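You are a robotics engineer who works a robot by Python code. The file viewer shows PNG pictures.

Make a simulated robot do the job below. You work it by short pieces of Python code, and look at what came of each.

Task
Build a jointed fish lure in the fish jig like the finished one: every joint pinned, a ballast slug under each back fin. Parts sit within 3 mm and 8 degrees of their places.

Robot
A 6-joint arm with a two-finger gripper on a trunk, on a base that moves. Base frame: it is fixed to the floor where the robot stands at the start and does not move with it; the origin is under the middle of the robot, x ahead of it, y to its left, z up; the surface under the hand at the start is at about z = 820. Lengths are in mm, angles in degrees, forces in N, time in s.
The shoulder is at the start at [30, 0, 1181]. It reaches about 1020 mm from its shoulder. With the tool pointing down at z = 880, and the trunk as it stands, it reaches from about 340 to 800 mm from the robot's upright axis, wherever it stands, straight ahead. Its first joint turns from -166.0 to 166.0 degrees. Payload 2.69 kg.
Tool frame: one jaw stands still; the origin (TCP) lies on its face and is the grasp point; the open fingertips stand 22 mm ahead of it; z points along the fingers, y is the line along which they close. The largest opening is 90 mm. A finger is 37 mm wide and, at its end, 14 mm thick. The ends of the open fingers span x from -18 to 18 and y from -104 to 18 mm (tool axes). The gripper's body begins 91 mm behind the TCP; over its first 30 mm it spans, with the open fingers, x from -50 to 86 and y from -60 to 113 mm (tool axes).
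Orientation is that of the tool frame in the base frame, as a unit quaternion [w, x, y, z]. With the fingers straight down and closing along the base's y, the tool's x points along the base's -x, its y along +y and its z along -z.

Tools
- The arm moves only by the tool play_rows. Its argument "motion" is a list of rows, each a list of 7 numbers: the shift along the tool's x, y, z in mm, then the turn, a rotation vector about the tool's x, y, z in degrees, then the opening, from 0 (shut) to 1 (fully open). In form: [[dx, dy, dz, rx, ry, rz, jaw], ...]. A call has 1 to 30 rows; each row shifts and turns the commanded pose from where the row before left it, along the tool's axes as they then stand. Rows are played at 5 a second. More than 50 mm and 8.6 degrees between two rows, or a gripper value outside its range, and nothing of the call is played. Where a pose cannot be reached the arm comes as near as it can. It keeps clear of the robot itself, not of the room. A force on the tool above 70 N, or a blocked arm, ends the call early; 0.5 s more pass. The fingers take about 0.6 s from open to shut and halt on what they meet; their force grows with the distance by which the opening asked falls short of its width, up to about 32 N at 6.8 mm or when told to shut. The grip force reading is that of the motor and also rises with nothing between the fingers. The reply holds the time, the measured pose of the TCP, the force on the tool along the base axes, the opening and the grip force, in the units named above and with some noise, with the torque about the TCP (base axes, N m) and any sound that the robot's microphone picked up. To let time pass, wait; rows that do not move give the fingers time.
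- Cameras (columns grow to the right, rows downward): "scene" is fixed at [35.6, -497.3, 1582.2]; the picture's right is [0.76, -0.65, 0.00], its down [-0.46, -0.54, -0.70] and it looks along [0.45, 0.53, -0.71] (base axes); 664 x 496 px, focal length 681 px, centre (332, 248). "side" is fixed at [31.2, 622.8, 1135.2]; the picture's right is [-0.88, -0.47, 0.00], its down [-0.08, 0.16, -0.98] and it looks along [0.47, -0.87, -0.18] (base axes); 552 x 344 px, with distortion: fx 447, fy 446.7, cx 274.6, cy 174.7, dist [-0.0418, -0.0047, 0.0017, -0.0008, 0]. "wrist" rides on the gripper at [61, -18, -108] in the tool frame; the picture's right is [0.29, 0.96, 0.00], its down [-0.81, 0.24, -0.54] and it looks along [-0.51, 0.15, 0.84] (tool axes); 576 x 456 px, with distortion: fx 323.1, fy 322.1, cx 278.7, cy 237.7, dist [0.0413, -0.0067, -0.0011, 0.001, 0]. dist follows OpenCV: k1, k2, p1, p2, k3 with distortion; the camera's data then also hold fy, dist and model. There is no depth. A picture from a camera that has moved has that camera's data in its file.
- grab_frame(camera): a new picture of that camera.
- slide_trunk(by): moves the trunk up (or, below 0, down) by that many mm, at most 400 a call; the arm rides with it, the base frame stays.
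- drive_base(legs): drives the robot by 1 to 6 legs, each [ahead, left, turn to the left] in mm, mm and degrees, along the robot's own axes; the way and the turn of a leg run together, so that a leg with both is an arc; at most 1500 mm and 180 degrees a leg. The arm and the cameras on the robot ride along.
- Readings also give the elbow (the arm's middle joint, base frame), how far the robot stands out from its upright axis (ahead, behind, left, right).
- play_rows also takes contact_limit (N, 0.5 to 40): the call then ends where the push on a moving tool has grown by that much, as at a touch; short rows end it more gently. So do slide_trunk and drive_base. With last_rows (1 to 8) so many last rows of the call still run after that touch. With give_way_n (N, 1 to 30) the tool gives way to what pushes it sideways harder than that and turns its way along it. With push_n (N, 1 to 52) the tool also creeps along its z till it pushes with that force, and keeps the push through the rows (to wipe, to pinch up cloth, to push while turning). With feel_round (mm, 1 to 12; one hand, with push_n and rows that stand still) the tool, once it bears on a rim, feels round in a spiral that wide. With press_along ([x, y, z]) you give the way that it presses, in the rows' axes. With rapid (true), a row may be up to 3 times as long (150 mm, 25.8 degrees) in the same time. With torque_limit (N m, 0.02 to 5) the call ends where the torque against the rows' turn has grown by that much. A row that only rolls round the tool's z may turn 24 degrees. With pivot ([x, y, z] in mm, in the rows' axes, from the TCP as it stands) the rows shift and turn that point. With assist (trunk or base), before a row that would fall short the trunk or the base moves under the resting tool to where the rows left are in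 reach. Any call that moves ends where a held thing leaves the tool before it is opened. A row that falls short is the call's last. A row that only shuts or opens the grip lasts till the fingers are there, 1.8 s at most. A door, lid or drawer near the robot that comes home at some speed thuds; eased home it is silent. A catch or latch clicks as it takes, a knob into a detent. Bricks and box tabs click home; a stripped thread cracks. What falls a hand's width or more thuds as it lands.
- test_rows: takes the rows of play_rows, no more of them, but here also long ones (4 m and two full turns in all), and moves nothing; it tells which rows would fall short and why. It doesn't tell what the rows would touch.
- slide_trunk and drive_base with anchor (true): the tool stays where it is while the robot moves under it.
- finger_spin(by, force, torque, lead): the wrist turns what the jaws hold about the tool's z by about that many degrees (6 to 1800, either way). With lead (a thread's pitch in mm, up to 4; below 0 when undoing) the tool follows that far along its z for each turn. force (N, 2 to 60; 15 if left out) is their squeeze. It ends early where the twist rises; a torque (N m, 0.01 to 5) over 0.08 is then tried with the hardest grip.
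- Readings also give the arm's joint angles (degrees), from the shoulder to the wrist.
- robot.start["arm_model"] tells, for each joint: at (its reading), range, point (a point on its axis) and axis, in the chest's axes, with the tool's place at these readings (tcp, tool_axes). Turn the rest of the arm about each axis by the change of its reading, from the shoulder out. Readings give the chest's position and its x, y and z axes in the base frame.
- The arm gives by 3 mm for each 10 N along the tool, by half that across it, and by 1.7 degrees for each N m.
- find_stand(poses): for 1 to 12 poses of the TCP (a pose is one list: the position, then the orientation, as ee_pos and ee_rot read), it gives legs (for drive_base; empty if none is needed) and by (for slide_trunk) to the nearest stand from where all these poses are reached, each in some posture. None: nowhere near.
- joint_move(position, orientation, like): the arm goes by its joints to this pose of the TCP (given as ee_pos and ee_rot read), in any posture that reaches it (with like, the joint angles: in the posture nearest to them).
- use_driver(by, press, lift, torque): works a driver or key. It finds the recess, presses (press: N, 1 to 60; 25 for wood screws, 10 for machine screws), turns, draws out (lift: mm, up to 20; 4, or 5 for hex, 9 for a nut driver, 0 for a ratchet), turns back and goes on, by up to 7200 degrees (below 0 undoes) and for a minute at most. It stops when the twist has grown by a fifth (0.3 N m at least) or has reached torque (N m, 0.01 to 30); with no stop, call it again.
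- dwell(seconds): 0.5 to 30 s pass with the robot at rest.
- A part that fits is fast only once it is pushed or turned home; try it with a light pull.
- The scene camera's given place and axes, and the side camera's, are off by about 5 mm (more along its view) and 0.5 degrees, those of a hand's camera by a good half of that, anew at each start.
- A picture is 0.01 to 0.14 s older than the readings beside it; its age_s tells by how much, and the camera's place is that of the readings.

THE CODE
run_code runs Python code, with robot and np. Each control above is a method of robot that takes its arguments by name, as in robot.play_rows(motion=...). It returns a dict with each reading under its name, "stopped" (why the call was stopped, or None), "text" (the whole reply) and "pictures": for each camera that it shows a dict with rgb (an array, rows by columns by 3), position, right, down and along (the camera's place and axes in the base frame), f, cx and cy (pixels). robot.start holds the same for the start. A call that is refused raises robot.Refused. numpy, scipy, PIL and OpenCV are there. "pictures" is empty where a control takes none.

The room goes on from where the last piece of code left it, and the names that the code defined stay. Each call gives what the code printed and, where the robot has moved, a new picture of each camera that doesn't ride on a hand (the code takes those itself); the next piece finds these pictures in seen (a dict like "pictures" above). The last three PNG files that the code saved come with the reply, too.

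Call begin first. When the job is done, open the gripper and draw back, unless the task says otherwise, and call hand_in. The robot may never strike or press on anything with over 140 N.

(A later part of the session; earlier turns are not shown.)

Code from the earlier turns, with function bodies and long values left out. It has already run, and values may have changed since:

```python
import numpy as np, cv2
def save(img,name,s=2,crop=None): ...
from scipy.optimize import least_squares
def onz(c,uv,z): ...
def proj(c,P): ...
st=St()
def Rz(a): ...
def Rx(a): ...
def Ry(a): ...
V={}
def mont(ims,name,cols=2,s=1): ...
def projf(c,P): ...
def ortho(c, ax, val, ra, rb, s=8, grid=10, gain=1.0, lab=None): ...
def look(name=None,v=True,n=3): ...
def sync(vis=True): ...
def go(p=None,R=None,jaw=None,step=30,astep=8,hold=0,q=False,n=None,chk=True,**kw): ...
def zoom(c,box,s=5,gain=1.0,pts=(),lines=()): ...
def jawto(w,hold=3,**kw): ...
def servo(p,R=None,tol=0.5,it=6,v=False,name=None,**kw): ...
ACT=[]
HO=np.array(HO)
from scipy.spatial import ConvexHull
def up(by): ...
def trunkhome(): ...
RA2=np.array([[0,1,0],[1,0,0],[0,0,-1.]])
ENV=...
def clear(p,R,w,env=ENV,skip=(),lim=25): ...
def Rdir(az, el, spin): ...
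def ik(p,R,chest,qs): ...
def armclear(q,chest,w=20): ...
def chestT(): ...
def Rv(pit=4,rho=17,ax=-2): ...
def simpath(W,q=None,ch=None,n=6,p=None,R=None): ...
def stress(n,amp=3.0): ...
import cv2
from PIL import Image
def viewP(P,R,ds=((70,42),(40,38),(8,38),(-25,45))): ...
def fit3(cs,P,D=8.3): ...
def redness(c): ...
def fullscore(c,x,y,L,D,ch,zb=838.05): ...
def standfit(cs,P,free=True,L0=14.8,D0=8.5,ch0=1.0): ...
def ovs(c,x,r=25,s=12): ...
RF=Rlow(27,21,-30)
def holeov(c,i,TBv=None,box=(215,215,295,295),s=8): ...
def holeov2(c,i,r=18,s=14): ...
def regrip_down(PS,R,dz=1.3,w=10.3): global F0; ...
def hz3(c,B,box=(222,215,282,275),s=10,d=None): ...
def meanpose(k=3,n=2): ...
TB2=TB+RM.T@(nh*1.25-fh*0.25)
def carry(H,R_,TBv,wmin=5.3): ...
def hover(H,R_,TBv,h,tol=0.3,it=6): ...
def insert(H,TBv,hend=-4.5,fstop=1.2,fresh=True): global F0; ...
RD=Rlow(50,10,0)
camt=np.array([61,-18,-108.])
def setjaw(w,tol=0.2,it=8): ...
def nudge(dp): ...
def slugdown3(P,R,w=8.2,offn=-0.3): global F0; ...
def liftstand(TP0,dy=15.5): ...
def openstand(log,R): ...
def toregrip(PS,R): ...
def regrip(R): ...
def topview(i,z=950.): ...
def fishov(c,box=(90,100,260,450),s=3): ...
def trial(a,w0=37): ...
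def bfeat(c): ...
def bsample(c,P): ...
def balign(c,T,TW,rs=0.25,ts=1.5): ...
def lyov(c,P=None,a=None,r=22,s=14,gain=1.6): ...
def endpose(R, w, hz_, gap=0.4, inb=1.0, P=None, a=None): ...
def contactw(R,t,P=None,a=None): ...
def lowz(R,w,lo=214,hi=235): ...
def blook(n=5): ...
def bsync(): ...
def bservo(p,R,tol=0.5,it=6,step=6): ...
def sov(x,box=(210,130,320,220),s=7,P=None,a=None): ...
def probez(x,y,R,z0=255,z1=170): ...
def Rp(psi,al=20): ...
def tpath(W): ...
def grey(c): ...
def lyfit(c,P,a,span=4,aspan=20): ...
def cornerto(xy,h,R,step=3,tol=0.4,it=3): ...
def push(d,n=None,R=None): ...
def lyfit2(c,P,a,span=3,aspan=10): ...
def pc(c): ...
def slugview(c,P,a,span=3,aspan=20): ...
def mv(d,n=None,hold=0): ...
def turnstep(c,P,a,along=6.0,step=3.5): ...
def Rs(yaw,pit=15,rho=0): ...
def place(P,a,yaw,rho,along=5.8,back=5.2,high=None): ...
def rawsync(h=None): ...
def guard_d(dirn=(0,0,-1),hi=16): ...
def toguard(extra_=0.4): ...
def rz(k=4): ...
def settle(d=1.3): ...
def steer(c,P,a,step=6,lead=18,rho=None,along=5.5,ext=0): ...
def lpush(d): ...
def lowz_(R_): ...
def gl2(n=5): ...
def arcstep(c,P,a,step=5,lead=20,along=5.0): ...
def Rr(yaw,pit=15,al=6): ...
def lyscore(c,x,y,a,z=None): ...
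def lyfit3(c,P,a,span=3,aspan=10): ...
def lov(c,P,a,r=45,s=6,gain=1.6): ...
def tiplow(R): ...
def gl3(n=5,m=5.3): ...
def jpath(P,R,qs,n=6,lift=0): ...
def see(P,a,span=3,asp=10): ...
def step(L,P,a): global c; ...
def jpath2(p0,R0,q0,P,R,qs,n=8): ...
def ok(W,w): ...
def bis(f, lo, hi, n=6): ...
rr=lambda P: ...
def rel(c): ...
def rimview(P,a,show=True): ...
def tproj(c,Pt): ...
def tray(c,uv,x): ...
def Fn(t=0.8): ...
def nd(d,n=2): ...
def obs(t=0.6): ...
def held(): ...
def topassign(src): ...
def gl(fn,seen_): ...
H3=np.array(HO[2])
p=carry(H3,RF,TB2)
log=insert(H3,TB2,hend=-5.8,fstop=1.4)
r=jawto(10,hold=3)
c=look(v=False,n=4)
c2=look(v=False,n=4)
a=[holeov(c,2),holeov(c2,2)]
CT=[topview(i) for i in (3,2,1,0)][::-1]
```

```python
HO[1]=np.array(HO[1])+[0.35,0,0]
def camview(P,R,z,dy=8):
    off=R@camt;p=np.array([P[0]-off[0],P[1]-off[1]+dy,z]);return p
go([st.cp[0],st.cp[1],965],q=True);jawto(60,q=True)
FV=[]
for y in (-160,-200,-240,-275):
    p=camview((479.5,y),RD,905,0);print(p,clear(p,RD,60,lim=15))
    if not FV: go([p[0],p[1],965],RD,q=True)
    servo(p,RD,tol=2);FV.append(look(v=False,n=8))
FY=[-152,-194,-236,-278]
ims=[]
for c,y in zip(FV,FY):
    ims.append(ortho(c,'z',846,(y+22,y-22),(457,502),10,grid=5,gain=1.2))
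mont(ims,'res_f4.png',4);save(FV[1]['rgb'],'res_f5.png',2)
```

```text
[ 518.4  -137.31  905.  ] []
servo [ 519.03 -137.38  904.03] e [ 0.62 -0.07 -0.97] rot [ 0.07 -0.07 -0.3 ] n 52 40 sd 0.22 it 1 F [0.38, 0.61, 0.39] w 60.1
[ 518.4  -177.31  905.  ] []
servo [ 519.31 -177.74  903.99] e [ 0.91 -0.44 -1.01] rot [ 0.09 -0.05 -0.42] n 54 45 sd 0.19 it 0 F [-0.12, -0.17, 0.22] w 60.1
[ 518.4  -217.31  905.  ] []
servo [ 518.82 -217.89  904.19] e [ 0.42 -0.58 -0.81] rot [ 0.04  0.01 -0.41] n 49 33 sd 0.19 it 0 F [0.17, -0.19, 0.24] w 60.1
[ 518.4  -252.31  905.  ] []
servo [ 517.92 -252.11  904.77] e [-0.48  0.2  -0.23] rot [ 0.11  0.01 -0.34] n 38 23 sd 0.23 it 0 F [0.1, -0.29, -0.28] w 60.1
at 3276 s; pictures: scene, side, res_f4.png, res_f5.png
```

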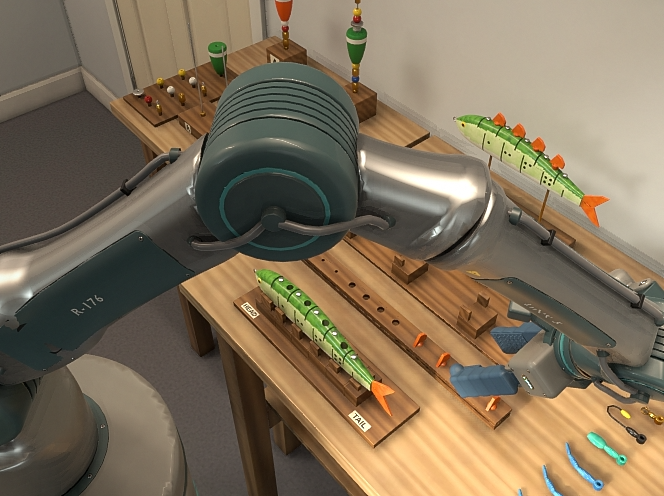

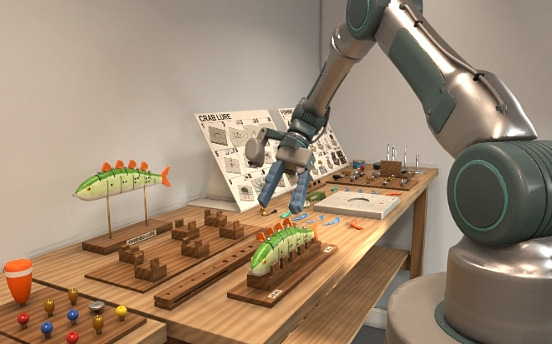

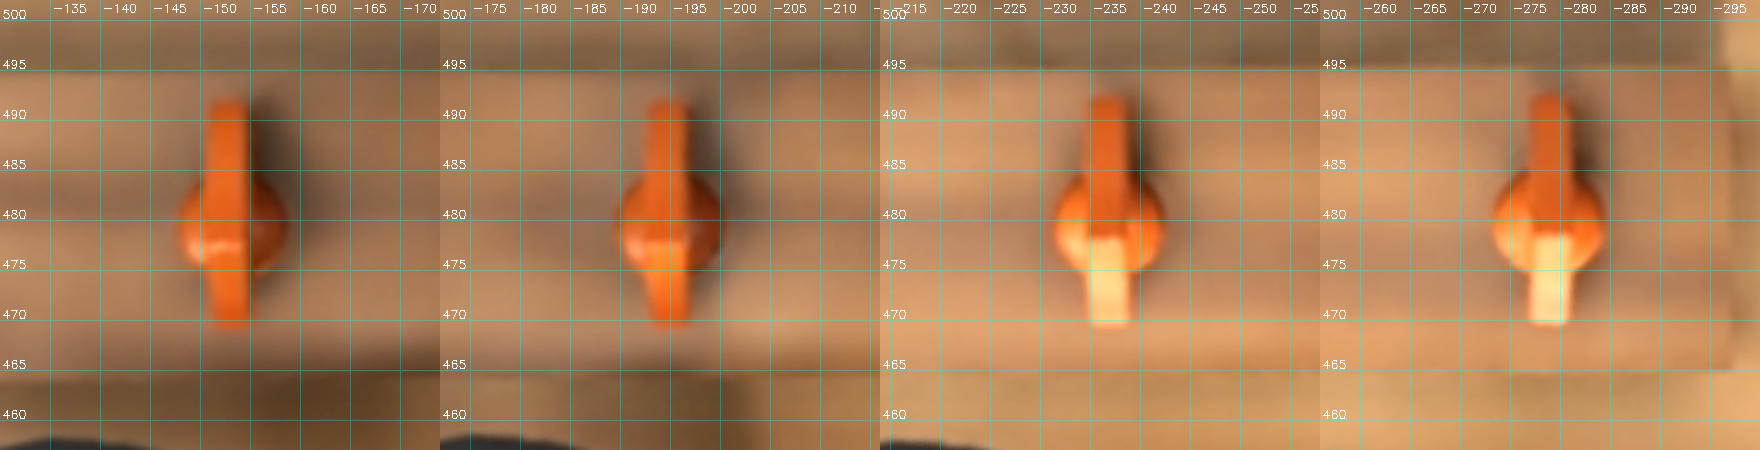

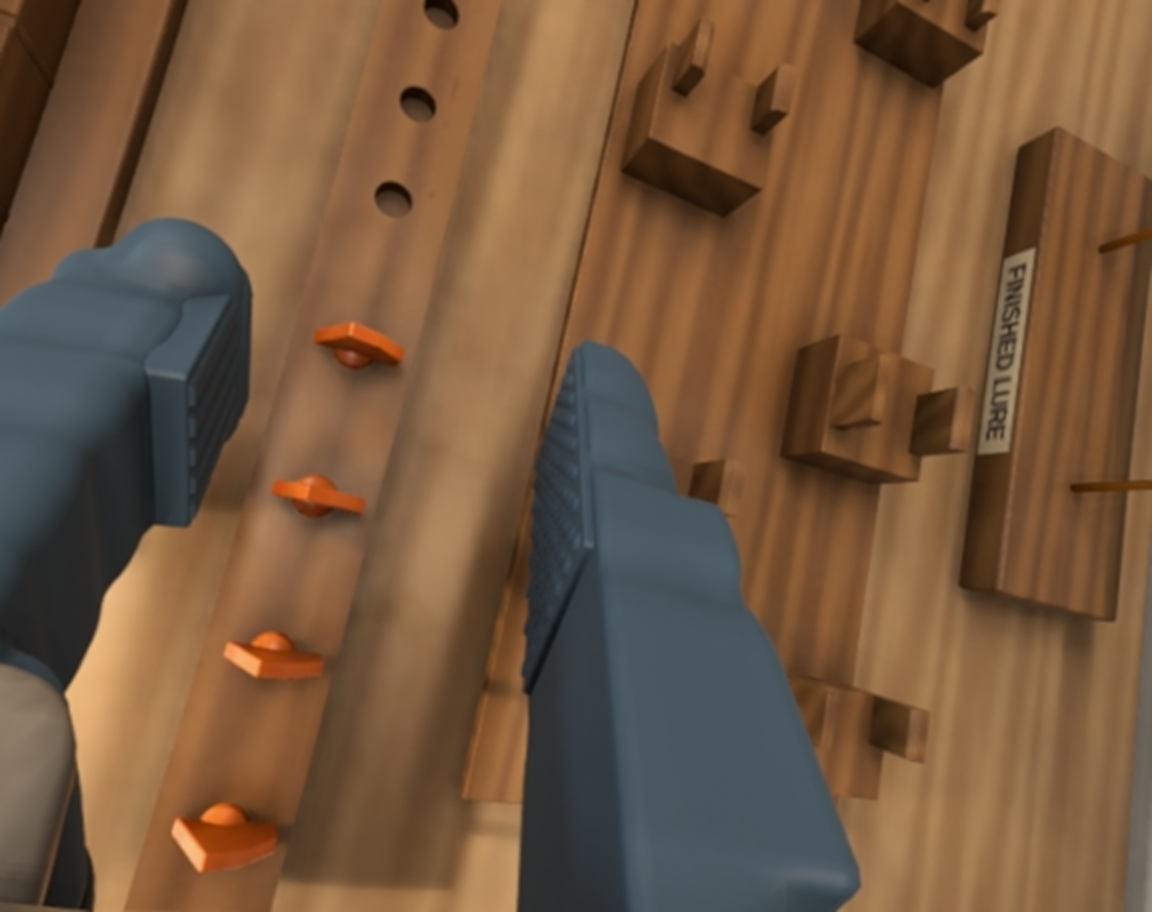

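```python
print(list(V.keys()))
Rs=Rv(38,0,0);P1=np.array([503,-128,885.]);print(clear(P1,Rs,60,lim=40))
W=[((518,-200,960),RD),((503,-128,960),Rs),(P1,Rs)];simpath(W);print(tpath(W))
```

```text
['j0', 'j1', 'j2', 'j3', 's0', 's1', 's2', 's3', 's4', 's5', 'a0', 'a1', 'a2', 'a3', 'a4', 'b0', 'b1', 'b2', 'b3', 'b4', 'f0', 'f1', 'f2', 'f3', 'f4', 'g0', 'g1', 'g2', 'g3', 'g4', 'g5', 'h0', 'h1', 'h2', 'h3', 'h4', 'h5', 'hpre', 'hgrip', 'hlift', 'hov', 'headin', 'in1a', 'in1b', 'in2a', 'in2b', 'in3a', 'in3b', 'in4a', 'in4b', 'fv0', 'fv1', 'fv2', 'fv3', 'fv4', 'fv5', 'fv6', 'sv0', 'sv1', 'sv2', 'sv3', 'sv4', 'sv5', 'sv6', 'sv7', 'sv8']
[('fixed', 'table', 37.1), ('fixed', 'strip', 20.6), ('fixed', 'cradleblk', 24.6), ('fixed', 'cradlewall', 36.0), ('fixed', 'fin0', 16.9), ('fixedback', 'strip', 31.0), ('fixedback', 'cradleblk', 18.4), ('fixedback', 'cradlewall', 26.0), ('fixedback', 'fin0', 29.3), ('moving', 'strip', 39.6), ('moving', 'jigbase', 39.1), ('moving', 'jigblk', 18.7), ('moving', 'fish', 33.7), ('moving', 'fish2', 31.7), ('moving', 'tail', 35.3)]
   [ 518. -200.  960.] [94. 36.  0. 90. 37. 78. 32.] e 0.0 min q5 78 dq 1 {}
   [ 503. -128.  960.] [ 55.  22.   0. 112. -48.  56. 121.] e 0.0 min q5 46 dq 20 {}
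   [ 503. -128.  885.] [ 55.  30.   0. 115. -54.  50. 131.] e 0.0 min q5 50 dq 2 {'hand-table': 0}
([1, 3, 4], 'every row is in reach')
at 3276 s; pictures: scene, side
```

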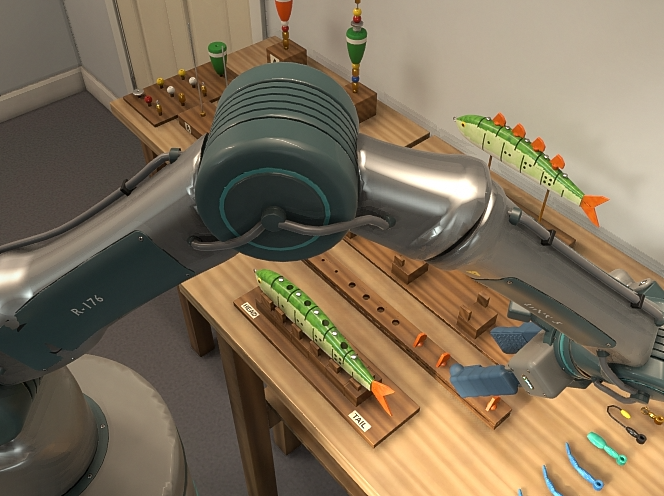

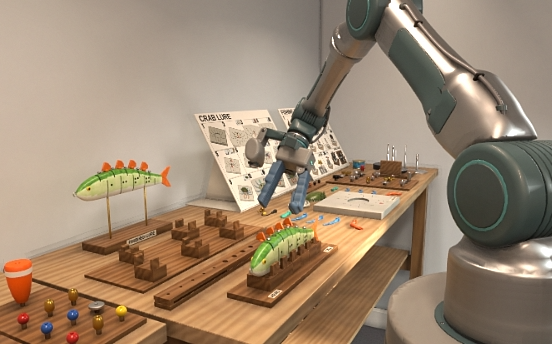

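```python
go(*W[0],q=True);jawto(45,q=True);go(*W[1],q=True,astep=5);sync();go(P1+[0,0,25],Rs,q=True);servo(P1,Rs,tol=2,contact_limit=4);cs1=look(v=False,n=10)
FY=[-152.9,-194.8,-236.7,-278.8]
ims=[ortho(cs1,'y',y+2,(462,498),(833,861),14,grid=5,gain=1.25) for y in FY[:2]]
mont(ims,'res_f6.png',2);save(cs1['rgb'],'res_f7.png',3,crop=(120,100,360,330))
```

```text
servo [ 502.5  -127.13  885.23] e [-0.5   0.87  0.23] rot [-0.01  0.17 -0.15] n 7 2 sd 0.34 it 0 F [0.82, -0.18, 0.0] w 45.2
at 3286 s; pictures: scene, side, res_f6.png, res_f7.png
```

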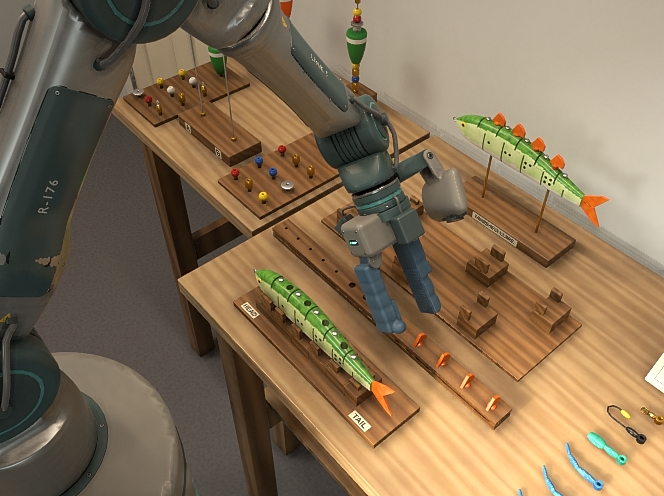

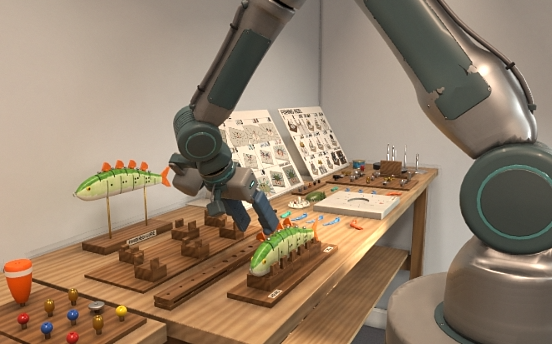

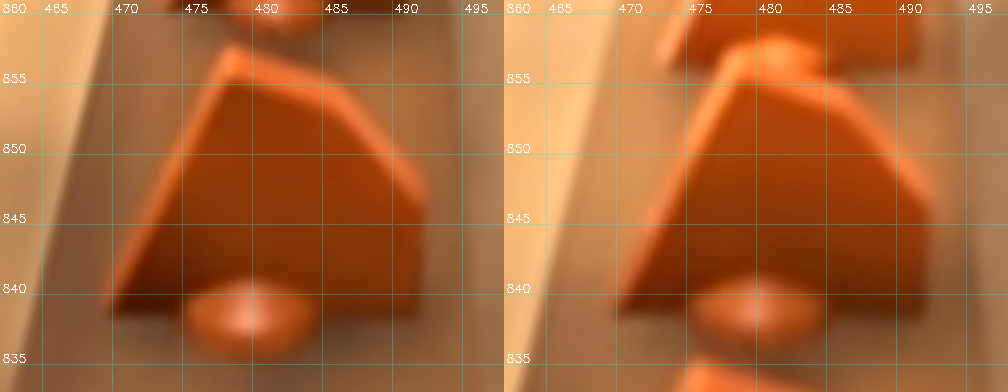

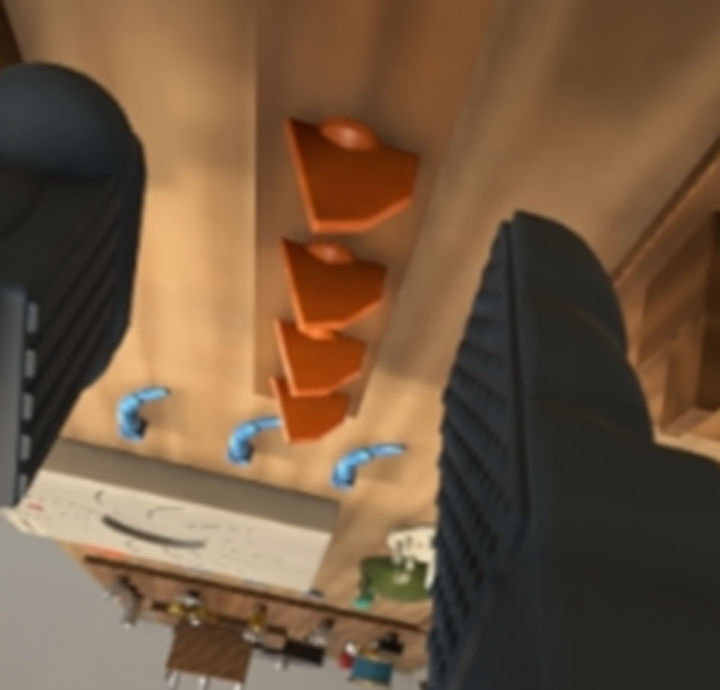

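```python
FPROF=np.array([[-10,0.],[-1.3,17.0],[6,15],[12.6,7.8],[12.2,0.]])  # s toward the rear, h
def finpts(P,Rf):
    # Rf columns: front, left, up ; P = peg axis at blade bottom
    bl=np.array([[-s,t,h] for s,h in FPROF for t in (-2,2)])
    th=np.linspace(0,2*np.pi,24,endpoint=False);co=np.vstack([np.c_[r*np.cos(th),r*np.sin(th),np.full(24,h)] for r,h in ((5.7,0.3),(5.0,1.5),(3.2,2.6))])
    return [P+b@Rf.T for b in (bl,co)]
def finlines(c,P,Rf):
    L=[]
    for pts in finpts(np.array(P,float),Rf):
        uv=projf(c,pts);h=ConvexHull(uv);L.append(uv[np.r_[h.vertices,h.vertices[0]]])
    return L
def orange(c):
    if 'org' not in c:
        f=c['rgb'].astype(np.float32)+6;o=np.clip((np.log(f[...,0]/f[...,2])+0.8*np.log(f[...,0]/f[...,1])-1.35)/0.7,0,1);wgt=np.ones_like(o);wgt[(f[...,0]>245)&(o<0.9)]=0
        c['org']=(o,wgt)
    return c['org']
def finres(c,P,Rf,box,S=6):
    x0,y0,x1,y1=box;m=np.zeros(((y1-y0)*S,(x1-x0)*S),np.uint8)
    for L in finlines(c,P,Rf): cv2.fillConvexPoly(m,np.round(((L-[x0,y0]+.5)*S-.5)*16).astype(np.int32),255,cv2.LINE_AA,4)
    m=cv2.GaussianBlur(cv2.resize(m,(x1-x0,y1-y0),interpolation=cv2.INTER_AREA).astype(np.float32)/255,(0,0),0.8)
    o,wg=orange(c);return ((m-cv2.GaussianBlur(o,(0,0),0.5)[y0:y1,x0:x1])*wg[y0:y1,x0:x1]).ravel()
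def finbox(c,P,Rf,m=5):
    uv=np.vstack(finlines(c,P,Rf));return tuple(np.r_[np.maximum(uv.min(0)-m,0),np.minimum(uv.max(0)+m,[575,455])].astype(int))
def finR(az,a=0,b=0): return Rz(az)@Ry(a)@Rx(b)
def finfit(cs,P,az,free=(0,1,3)):
    x0=np.r_[P,az,0,0].astype(float);free=list(free)
    for it in range(2):
        bx=[finbox(c,x0[:3],finR(*x0[3:]),6) for c in cs]
        def f(v):
            x=x0.copy();x[free]+=(v-10)*np.array([1,1,1,5,5,5])[free];return np.concatenate([finres(c,x[:3],finR(*x[3:]),b) for c,b in zip(cs,bx)])
        o=least_squares(f,np.full(len(free),10.),diff_step=0.01,loss='soft_l1',f_scale=0.3);x0[free]+=(o.x-10)*np.array([1,1,1,5,5,5])[free]
    return x0,round(float(np.sqrt(np.mean(o.fun**2))),3)
def finov(c,x,r=30,s=8,gain=1.3):
    uv=proj(c,x[:3]+[0,0,8])[0];b=np.r_[uv-r,uv+r].astype(int);b=np.clip(b,0,[575,455,575,455]);return zoom(c,tuple(b),s,gain,lines=finlines(c,x[:3],finR(*x[3:])))
FIN=[];ims=[]
for i,(x,y) in enumerate([(479.2,-152.9),(479.4,-194.8),(479.5,-236.8),(479.7,-279.0)]):
    cs=[FV[j] for j in range(4) if abs(j-i)<=1]
    X,e=finfit(cs,[x,y,838.3],180,(0,1,2,3));print(i,X,e);FIN.append(X);ims.append(finov(FV[i],X,28,7))
for i in range(4): ims.append(finov(FV[1] if i!=1 else FV[3],FIN[i],28,7))
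mont(ims,'res_f8.png',4)
for nm,uv in dict(blue1=(145,395),blue2=(255,425),blue3=(370,452),tray_near_r=(338,502),tray_near_l=(65,440),crab=(400,565)).items(): print(nm,onz(cs1,(120+uv[0]/3,100+uv[1]/3),819.5).round(0))
for k in V:
    c=V[k];uv=proj(c,[770,-50,900])[0]
    if (np.array([770,-50,900])-c['position'])@c['along']>0 and 30<uv[0]<540 and 30<uv[1]<420: print(k,uv.round(0),round(np.linalg.norm(c['position']-[770,-50,900])),end='; ')
```

```text
0 [ 479.07 -152.98  839.06  179.3     0.      0.  ] 0.128
1 [ 479.34 -194.9   839.23  180.06    0.      0.  ] 0.13
2 [ 479.66 -236.84  837.06  179.55    0.      0.  ] 0.12
3 [ 480.08 -279.35  834.62  180.3     0.      0.  ] 0.112
blue1 [ 418. -389.  820.]
blue2 [ 462. -393.  820.]
blue3 [ 509. -392.  820.]
tray_near_r [ 505. -491.  820.]
tray_near_l [ 371. -494.  820.]
crab [ 557. -621.  820.]
a0 [314. 261.] 275; f0 [190. 105.] 239; f1 [278. 132.] 237; f2 [360. 154.] 248; f3 [276.  71.] 261; f4 [191.  40.] 266; g0 [162. 199.] 320; g1 [269. 228.] 314; g2 [344. 247.] 333; g3 [321. 263.] 396; g4 [214. 236.] 380; g5 [112. 212.] 400; h0 [101. 316.] 426; h1 [174. 329.] 411; h2 [240. 342.] 412; h3 [310. 356.] 432; h5 [162. 414.] 480; hlift [ 34. 221.] 245; in2b [396. 264.] 435; sv0 [101. 183.] 319;
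at 3286 s; pictures: res_f8.png
```

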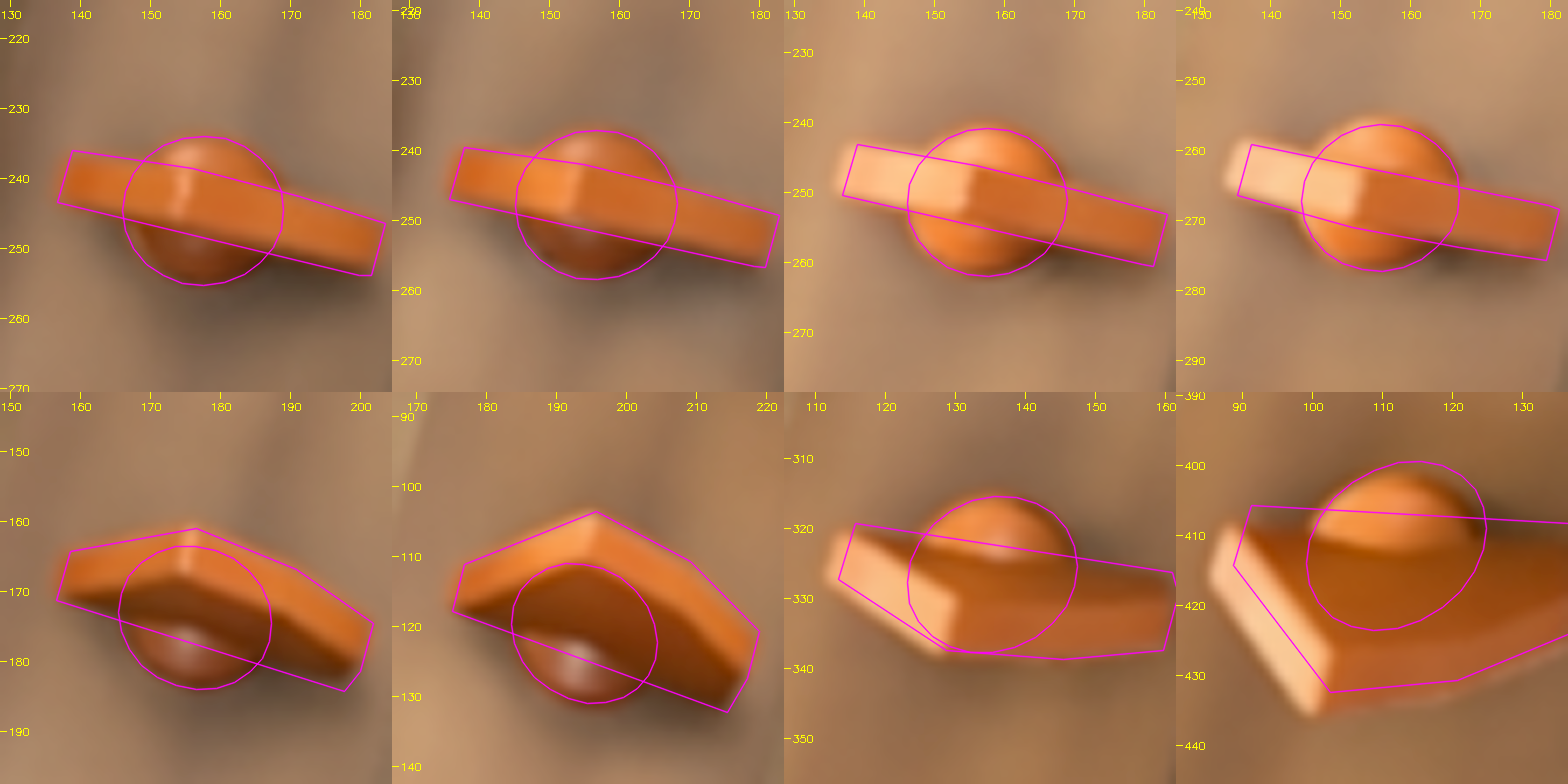

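```python
def orange(c):
    if 'org2' not in c:
        f=c['rgb'].astype(np.float32)+6;o=np.clip((np.log(f[...,0]/f[...,2])+0.8*np.log(f[...,0]/f[...,1])-1.35)/0.7,0,1);wgt=np.ones_like(o)
        hi=(f[...,0]>238)&(o<0.9);wgt[cv2.dilate(hi.astype(np.uint8),np.ones((3,3),np.uint8))>0]=0.0
        c['org2']=(o,wgt)
    return c['org2']
ims=[]
for i,(x,y) in enumerate([(479.2,-152.9),(479.4,-194.8),(479.5,-236.8),(479.7,-279.0)]):
    X,e=finfit([FV[i]],[x,y,838.9],180,(0,1,3));print(i,X,e);FIN[i]=X;ims.append(finov(FV[i],X,28,7))
mont(ims,'res_f9.png',4)
ims=[ortho(V[k],'x',768,(70,-170),(860,960),6,grid=10,gain=1.2,lab=k) for k in ('f1','f2')];mont(ims,'res_g1.png',1)
```

```text
0 [ 479.22 -153.05  838.9   179.45    0.      0.  ] 0.101
1 [ 479.25 -194.83  838.9   179.6     0.      0.  ] 0.12
2 [ 479.63 -236.81  838.9   178.86    0.      0.  ] 0.054
3 [ 479.77 -279.07  838.9   179.5     0.      0.  ] 0.061
at 3286 s; pictures: res_f9.png, res_g1.png
```

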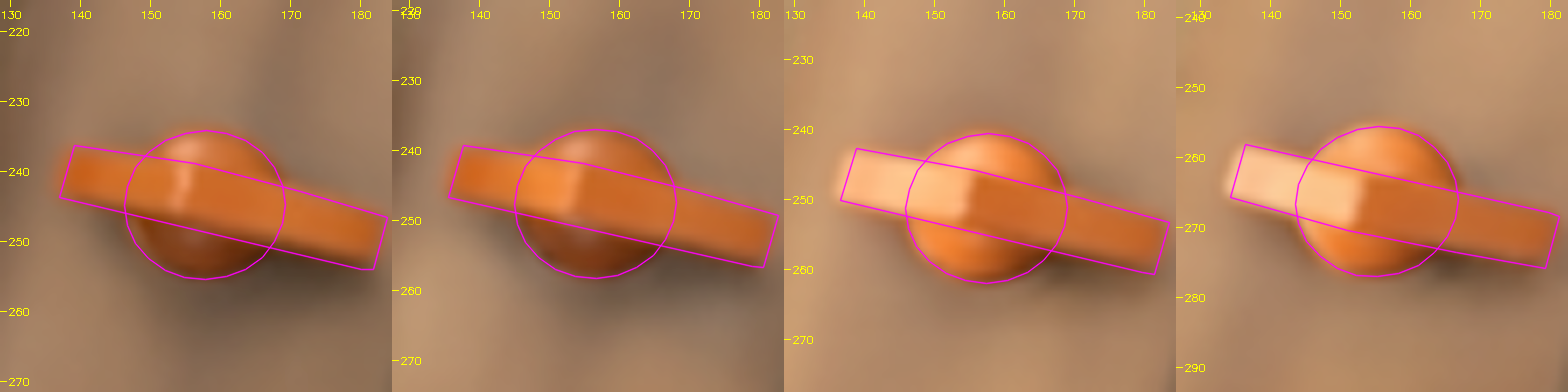

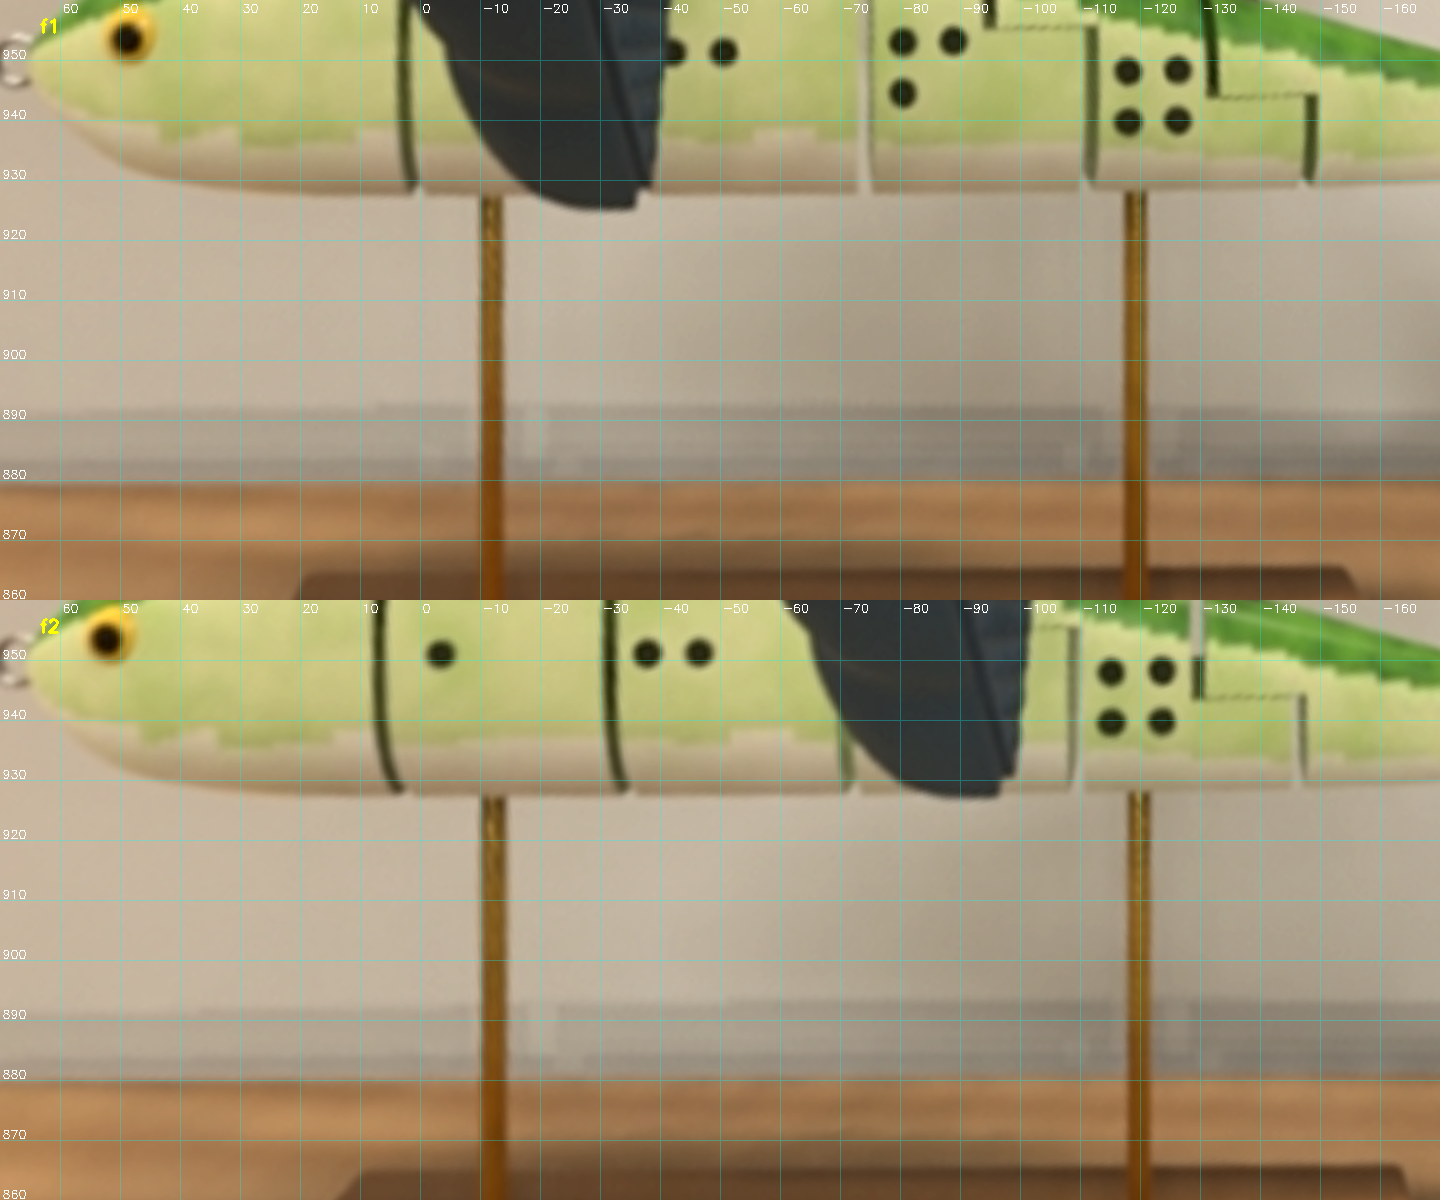

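```python
ims=[ortho(V[k],'x',770,(30,-150),(945,1010),8,grid=10,gain=1.2,lab=k) for k in ('f1','f2','f3')];mont(ims,'res_g2.png',1)
ENV2={k:v for k,v in ENV.items() if not k.startswith('fin')}
ENV2.update(lures=((380,700),(-430,-350),832),tray=((360,520),(-640,-480),845),misc=((520,750),(-700,-430),850))
def fgrip(P,az,phi,s0=2.0,h0=11.5,gap=0.0):
    # hand points along the fin's front direction az; E=(s0,h0) is the lower end of the bar's straight part
    R=Rdir(az,phi,0);f=Rz(az)[:,0];E=np.array(P)-f*s0+[0,0,h0];return E-R@np.array([-11.5,-1.8-gap,2.6]),R
for phi in (22,25):
  for az in (50,58,66):
    for i in range(4):
        p,R=fgrip(FIN[i][:3],az,phi);env=dict(ENV2);env.update({'fin%d'%j:ENV['fin%d'%j] for j in range(i)})
        print(phi,az,i,[x for x in clear(p,R,10,env,lim=14) if not(x[1]=='strip' and x[0] in('fixed','moving','fixedback'))])
ch=chestT()[0];q0=np.array([80,45,0,75,60,90,30.])
for i in (0,3):
    p,R=fgrip(FIN[i][:3],58,23);q,e=ik(p,R,ch,q0);print(q.round(0),round(e,1),armclear(q,ch,10))
for i,zb in zip(range(4),(907,907,903,893.5)):
    p,R=fgrip(np.r_[HO[i][:2],zb],90,23);q,e=ik(p,R,ch,q0);print(q.round(0),round(e,1),armclear(q,ch,10),[x for x in clear(p,R,10,ENV2,lim=20) if x[0] not in('fixed','moving','fixedback')])
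```

```text
22 50 0 [('moving', 'jigblk', -2.0), ('moving', 'fish2', 14.0), ('moving', 'tail', 5.1), ('motor', 'jigblk', -6.2), ('motor', 'tail', -19.4), ('blob', 'strip', 2.2), ('wrist', 'tail', 7.3)]
22 50 1 [('moving', 'jigblk', 11.8), ('moving', 'tail', 5.1), ('moving', 'fin0', 11.1), ('motor', 'tail', 1.1), ('blob', 'strip', 3.5)]
22 50 2 [('moving', 'fin1', 10.9), ('blob', 'lures', 8.2)]
22 50 3 [('moving', 'fin2', 11.0), ('blob', 'lures', 8.2), ('blob', 'misc', 11.6)]
22 58 0 [('moving', 'jigblk', -0.9), ('moving', 'tail', 8.1), ('motor', 'jigblk', -6.2), ('motor', 'tail', -19.4), ('blob', 'strip', 2.2), ('blob', 'cradleblk', 9.1)]
22 58 1 [('moving', 'tail', 11.1), ('motor', 'tail', 10.8), ('blob', 'strip', 2.7)]
22 58 2 [('blob', 'lures', 8.2)]
22 58 3 [('blob', 'lures', 8.2), ('blob', 'misc', 1.0)]
22 66 0 [('moving', 'jigblk', 0.6), ('moving', 'tail', 12.8), ('motor', 'jigblk', 5.7), ('motor', 'tail', 2.5), ('box', 'strip', 11.7), ('blob', 'strip', 12.2), ('blob', 'cradleblk', 1.2), ('blob', 'cradlewall', 2.3)]
22 66 1 [('box', 'strip', 11.7)]
22 66 2 [('blob', 'lures', 8.2)]
22 66 3 [('blob', 'lures', 8.2), ('blob', 'misc', 3.6)]
25 50 0 [('moving', 'jigblk', 1.0), ('moving', 'tail', 6.0), ('motor', 'jigblk', -2.3), ('motor', 'tail', -14.9), ('blob', 'strip', 6.4), ('wrist', 'tail', 9.7)]
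25 50 1 [('moving', 'jigblk', 11.5), ('moving', 'tail', 6.0), ('moving', 'fin0', 10.6), ('motor', 'tail', 1.7), ('blob', 'strip', 7.1)]
25 50 2 [('moving', 'fin1', 10.4), ('blob', 'lures', 12.4)]
25 50 3 [('moving', 'fin2', 10.5), ('blob', 'lures', 12.4), ('blob', 'misc', 11.7)]
25 58 0 [('moving', 'jigblk', 1.7), ('moving', 'tail', 8.8), ('motor', 'jigblk', -2.3), ('motor', 'tail', -14.9), ('blob', 'strip', 6.4), ('blob', 'cradleblk', 11.2)]
25 58 1 [('moving', 'tail', 10.9), ('motor', 'tail', 10.8), ('blob', 'strip', 6.7)]
25 58 2 [('blob', 'lures', 12.4)]
25 58 3 [('blob', 'lures', 12.4), ('blob', 'misc', 6.6)]
25 66 0 [('moving', 'jigblk', 3.5), ('moving', 'tail', 13.3), ('motor', 'jigblk', 7.4), ('motor', 'tail', 2.9), ('blob', 'cradleblk', 1.3), ('blob', 'cradlewall', 5.4)]
25 66 1 []
25 66 2 [('blob', 'lures', 12.4)]
25 66 3 [('blob', 'lures', 12.4), ('blob', 'misc', 7.5)]
[101.  45.   0. 111.  68.  75.  24.] 0.0 {'fore-table': -10, 'wrist-table': -17, 'hand-table': 0}
[110.  53.   0.  91.  59.  84.  33.] 0.0 {'fore-table': -10, 'wrist-table': -17, 'hand-table': 0}
[ 90.  31.   0. 124.  49.  82.  20.] 0.0 {'hand-table': 0} [('box', 'fish', 11.7)]
[ 94.  33.   0. 120.  46.  85.  21.] 0.0 {'hand-table': 0} []
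[ 97.  36.   0. 116.  43.  87.  21.] 0.0 {'hand-table': 0} []
[100.  39.   0. 111.  41.  89.  21.] 0.0 {'fore-table': 44, 'wrist-table': 37, 'hand-table': 0} [('box', 'tail', 15.8)]
at 3286 s; pictures: res_g2.png
```

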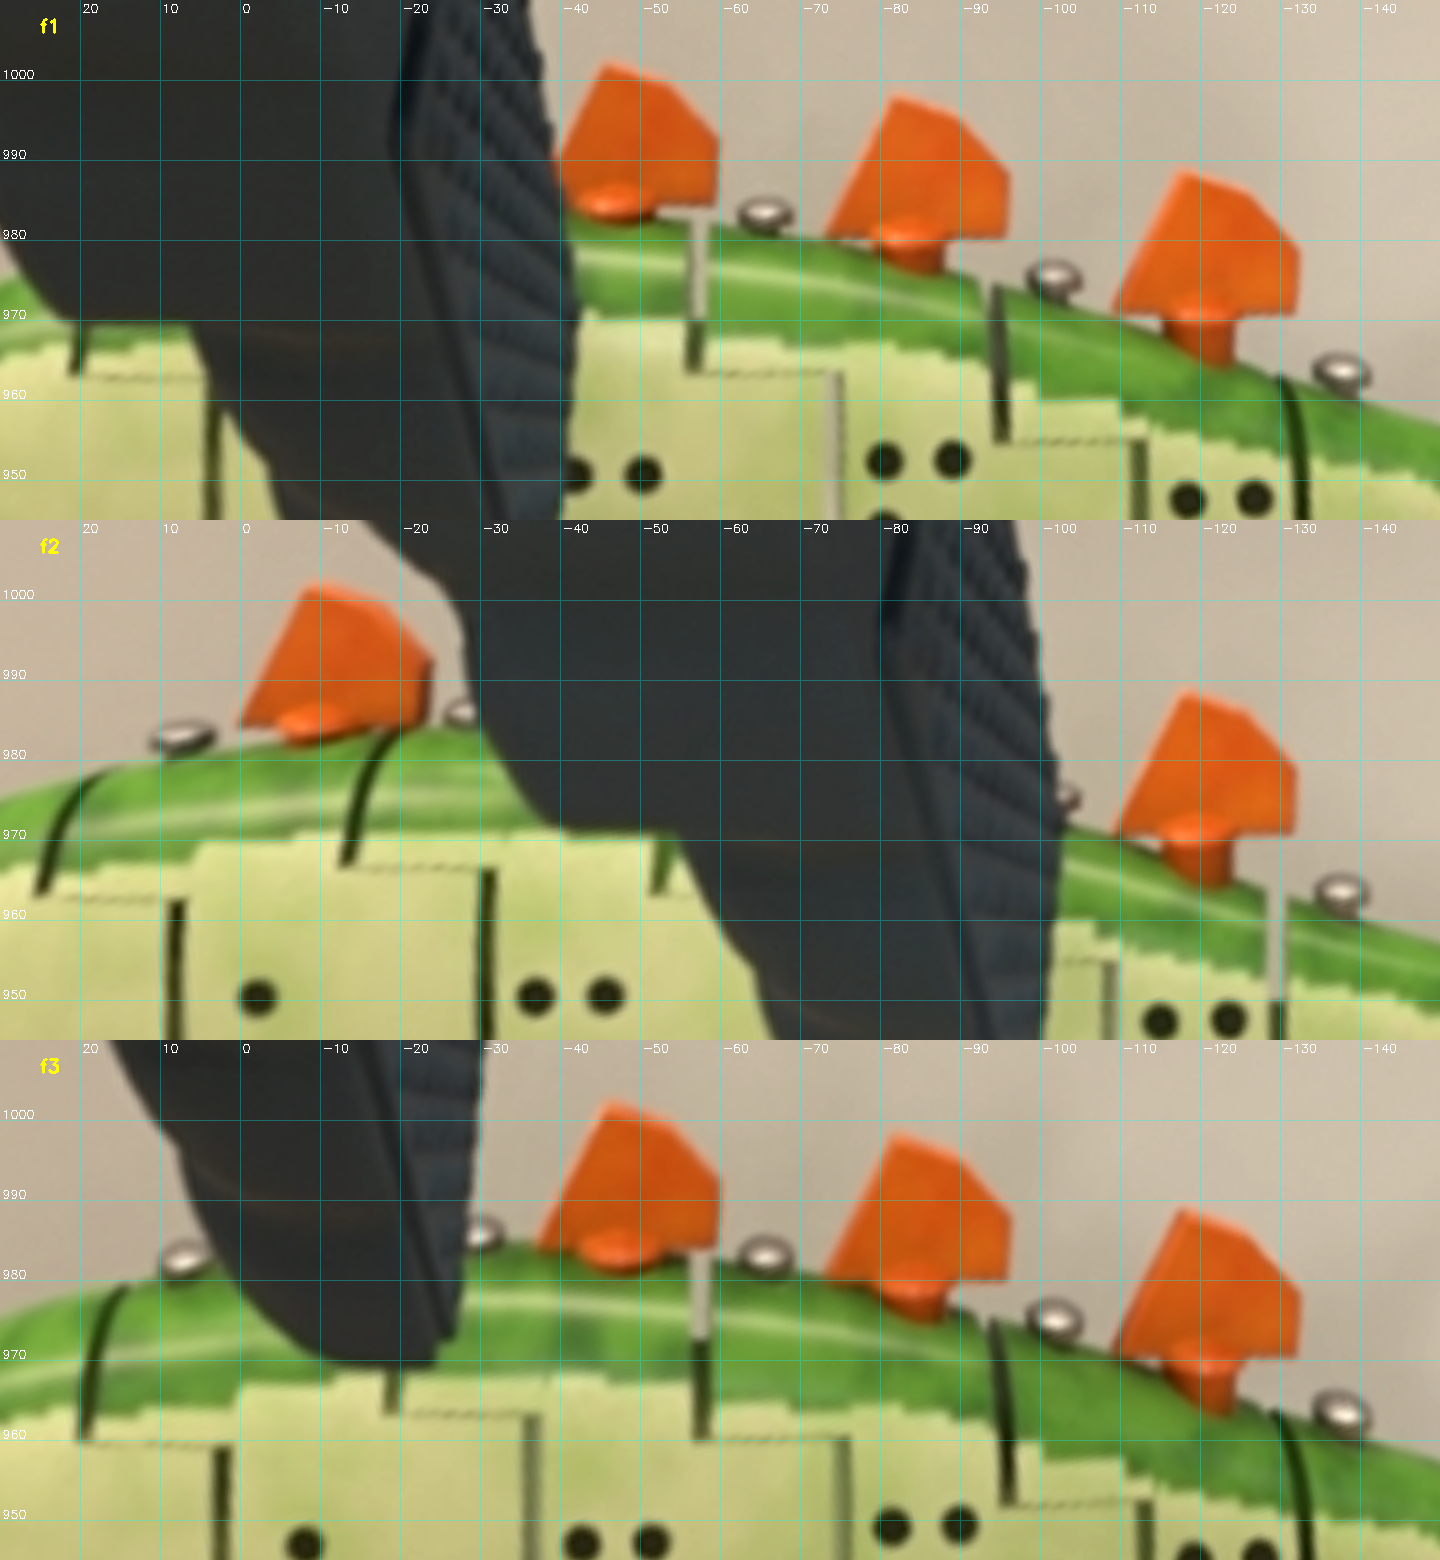

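```python
a=[ortho(FV[2],'z',z,(-150,-330),(500,640),4,grid=10,gain=1.3,lab='z%d'%z) for z in (851,868)]
b=[ortho(CT[3],'z',z,(-110,-260),(330,430),4.8,grid=10,gain=1.3,lab='z%d'%z) for z in (872,885)]
mont(a+b,'res_g3.png',2)
sc=seen['side'];Image.fromarray(ortho(seen['scene'],'x',374.5,(-100,-250),(820,910),6,grid=10,gain=1.1)).save('res_g4.png')
```

```text
at 3286 s; pictures: res_g3.png, res_g4.png
```

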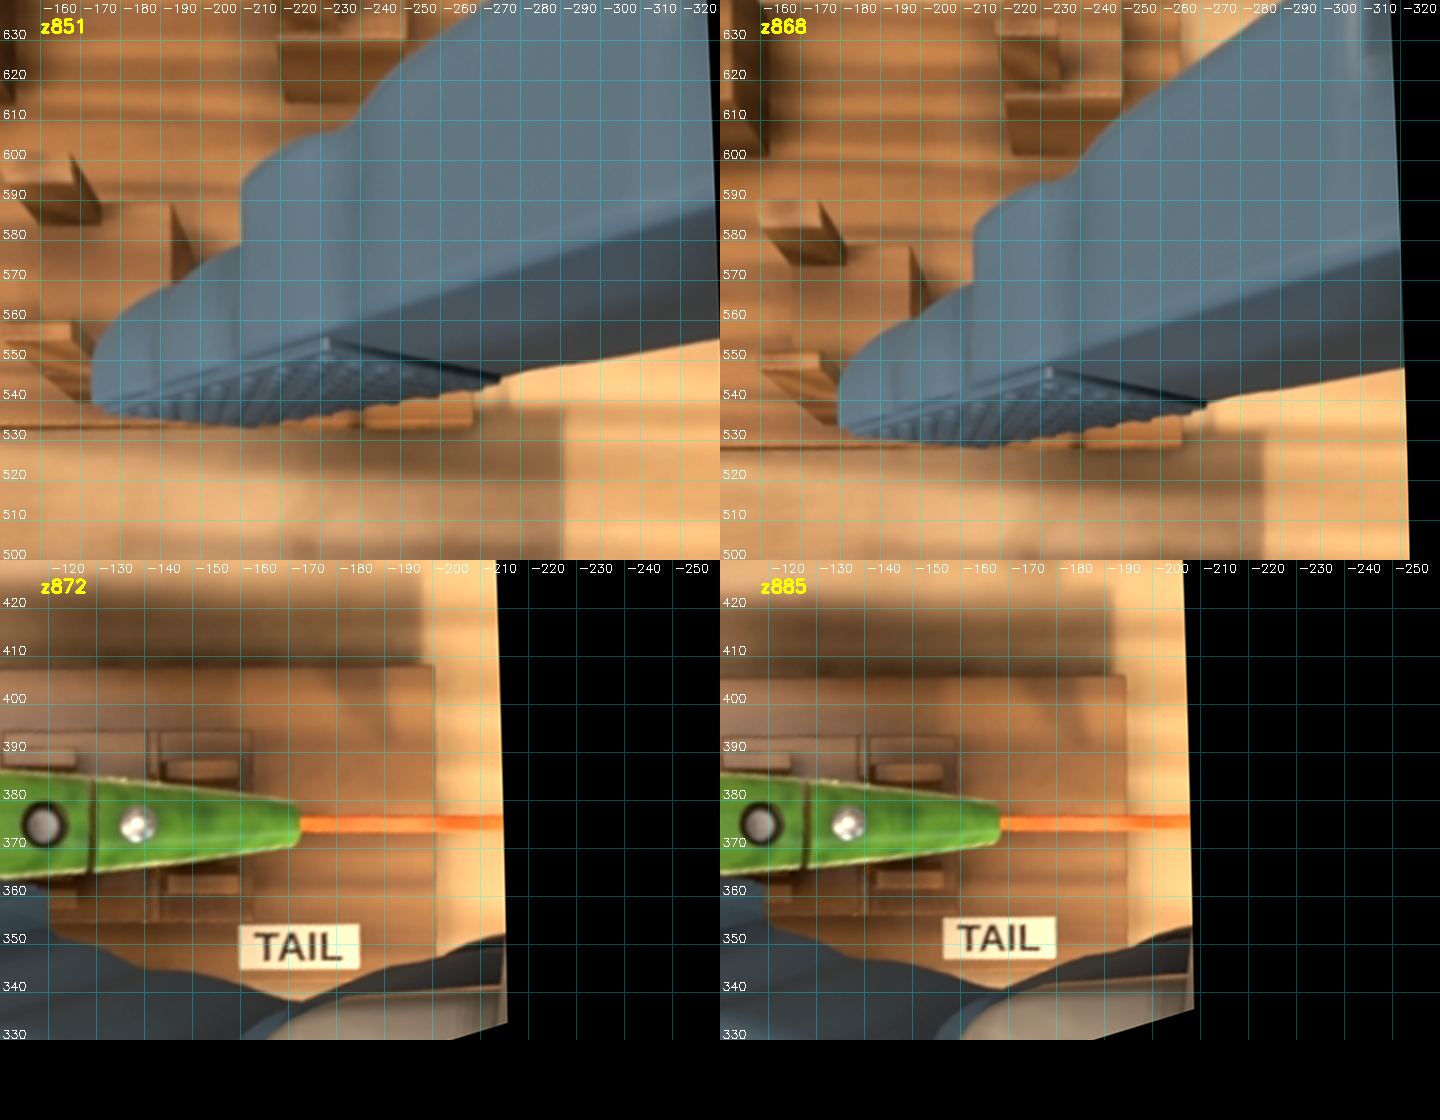

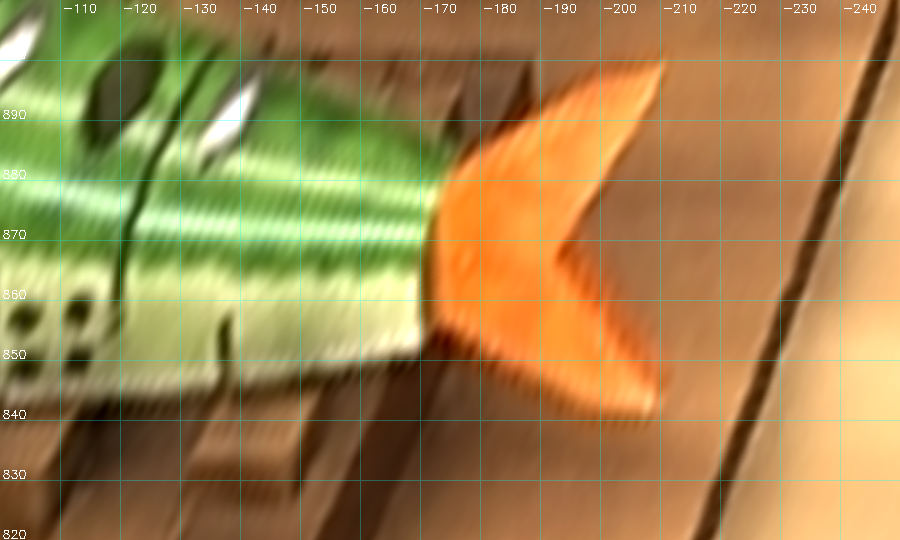

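```python
ENV2.update(jigblk=((353,398),(-172,50),872),tailbody=((369,381),(-174,-150),882),tail=((372.5,377.5),(-213,-170),898),cradleblk=((543,680),(-197,125),851),cradlewall=((549,680),(-180,115),868),cr6=((612,680),(-256,-215),870),plate=((535,690),(-272,130),832),misc=((500,750),(-700,-450),850))
for nm,uv in dict(green=(605,448),yel=(625,425),gold=(650,414),blue=(580,467)).items(): print(nm,onz(seen['scene'],uv,822).round(0))
for i in range(4):
    p,R=fgrip(FIN[i][:3],90,25,1.0,12.3);q,e=ik(p,R,ch,q0)
    print(i,p.round(1),q.round(0),round(e,1),clear(p,R,10,ENV2,lim=20))
R0v=Rz(90)@RA2;i=3;Pf=FIN[i][:3].copy()
W=[((503,-128,940),Rs),((485,-230,960),Rz(45)@RA2),((Pf[0],Pf[1]+3.5,920),R0v),((Pf[0],Pf[1]+3.5,885),R0v)];simpath(W);t_=tpath(W);print(t_)
if 'every row' in t_[1]:
    sync();go(*W[0],q=True);jawto(24,q=True)
    for w_ in W[1:3]: go(*w_,q=True,astep=6)
    sync();c=servo(W[3][0],R0v,tol=1.0);c=look(n=6)
    X,e=finfit([c],Pf,179.5,(0,1));print(X,e,X[:3]-Pf)
    mont([finov(c,FIN[i],35,8),finov(c,X,35,8)],'res_g5.png',2);save(c['rgb'],'res_g6.png',2)
```

```text
green [ 552. -402.  822.]
yel [ 598. -400.  822.]
gold [ 635. -411.  822.]
blue [ 508. -397.  822.]
0 [ 481.  -151.5  862.7] [95. 53.  0. 90. 44. 91. 28.] 0.0 [('fixed', 'table', 17.6), ('fixed', 'strip', -0.9), ('fixedback', 'strip', 2.4), ('moving', 'strip', 8.6), ('box', 'strip', 17.2), ('blob', 'cr6', 15.0), ('blob', 'plate', 13.2)]
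1 [ 481.1 -193.3  862.7] [98. 55.  0. 83. 42. 95. 29.] 0.0 [('fixed', 'table', 17.6), ('fixed', 'strip', -0.9), ('fixedback', 'strip', 2.4), ('moving', 'strip', 8.6), ('box', 'strip', 17.2), ('blob', 'cr6', 17.0), ('blob', 'plate', 14.0)]
2 [ 481.4 -235.3  862.7] [101.  59.   0.  76.  40. 100.  30.] 0.0 [('fixed', 'table', 17.6), ('fixed', 'strip', -0.9), ('fixedback', 'strip', 2.4), ('moving', 'strip', 8.5)]
3 [ 481.6 -277.6  862.7] [103.  63.   0.  67.  39. 105.  32.] 0.0 [('fixed', 'table', 17.6), ('fixed', 'strip', -0.9), ('fixedback', 'strip', 2.4), ('moving', 'strip', 8.5), ('blob', 'lures', 13.2)]
   [ 503. -128.  940.] [ 56.  24.   0. 113. -49.  54. 124.] e 0.0 min q5 51 dq 1 {'hand-table': 7}
   [ 485. -230.  960.] [ 84.  24.   0. 101.  -0.  56.  17.] e 0.0 min q5 43 dq 20 {}
   [ 480. -276.  920.] [ 88.  29.   0.  99.  -0.  52. -33.] e 0.0 min q5 52 dq 8 {}
   [ 480. -276.  885.] [ 88.  32.   0. 101.  -0.  48. -33.] e 0.0 min q5 48 dq 1 {}
([1, 2, 3, 4], 'every row is in reach')
servo [ 480.12 -275.27  884.72] e [ 0.35  0.3  -0.28] rot [-0.1   0.12  0.09] n 11 22 sd 0.32 it 0 F [0.26, 0.04, -0.25] w 24.2
  loc n 11 19 31 sd [0.24 0.29 0.32] tcp [ 480.13 -275.14  884.68] -cp [ 0.19  0.28 -0.18] rot [-0.11  0.13  0.05]
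[ 478.62 -279.07  838.9   179.5     0.      0.  ] 0.239 [-1.15 -0.    0.  ]
at 3294 s; pictures: scene, side, res_g5.png, res_g6.png
```

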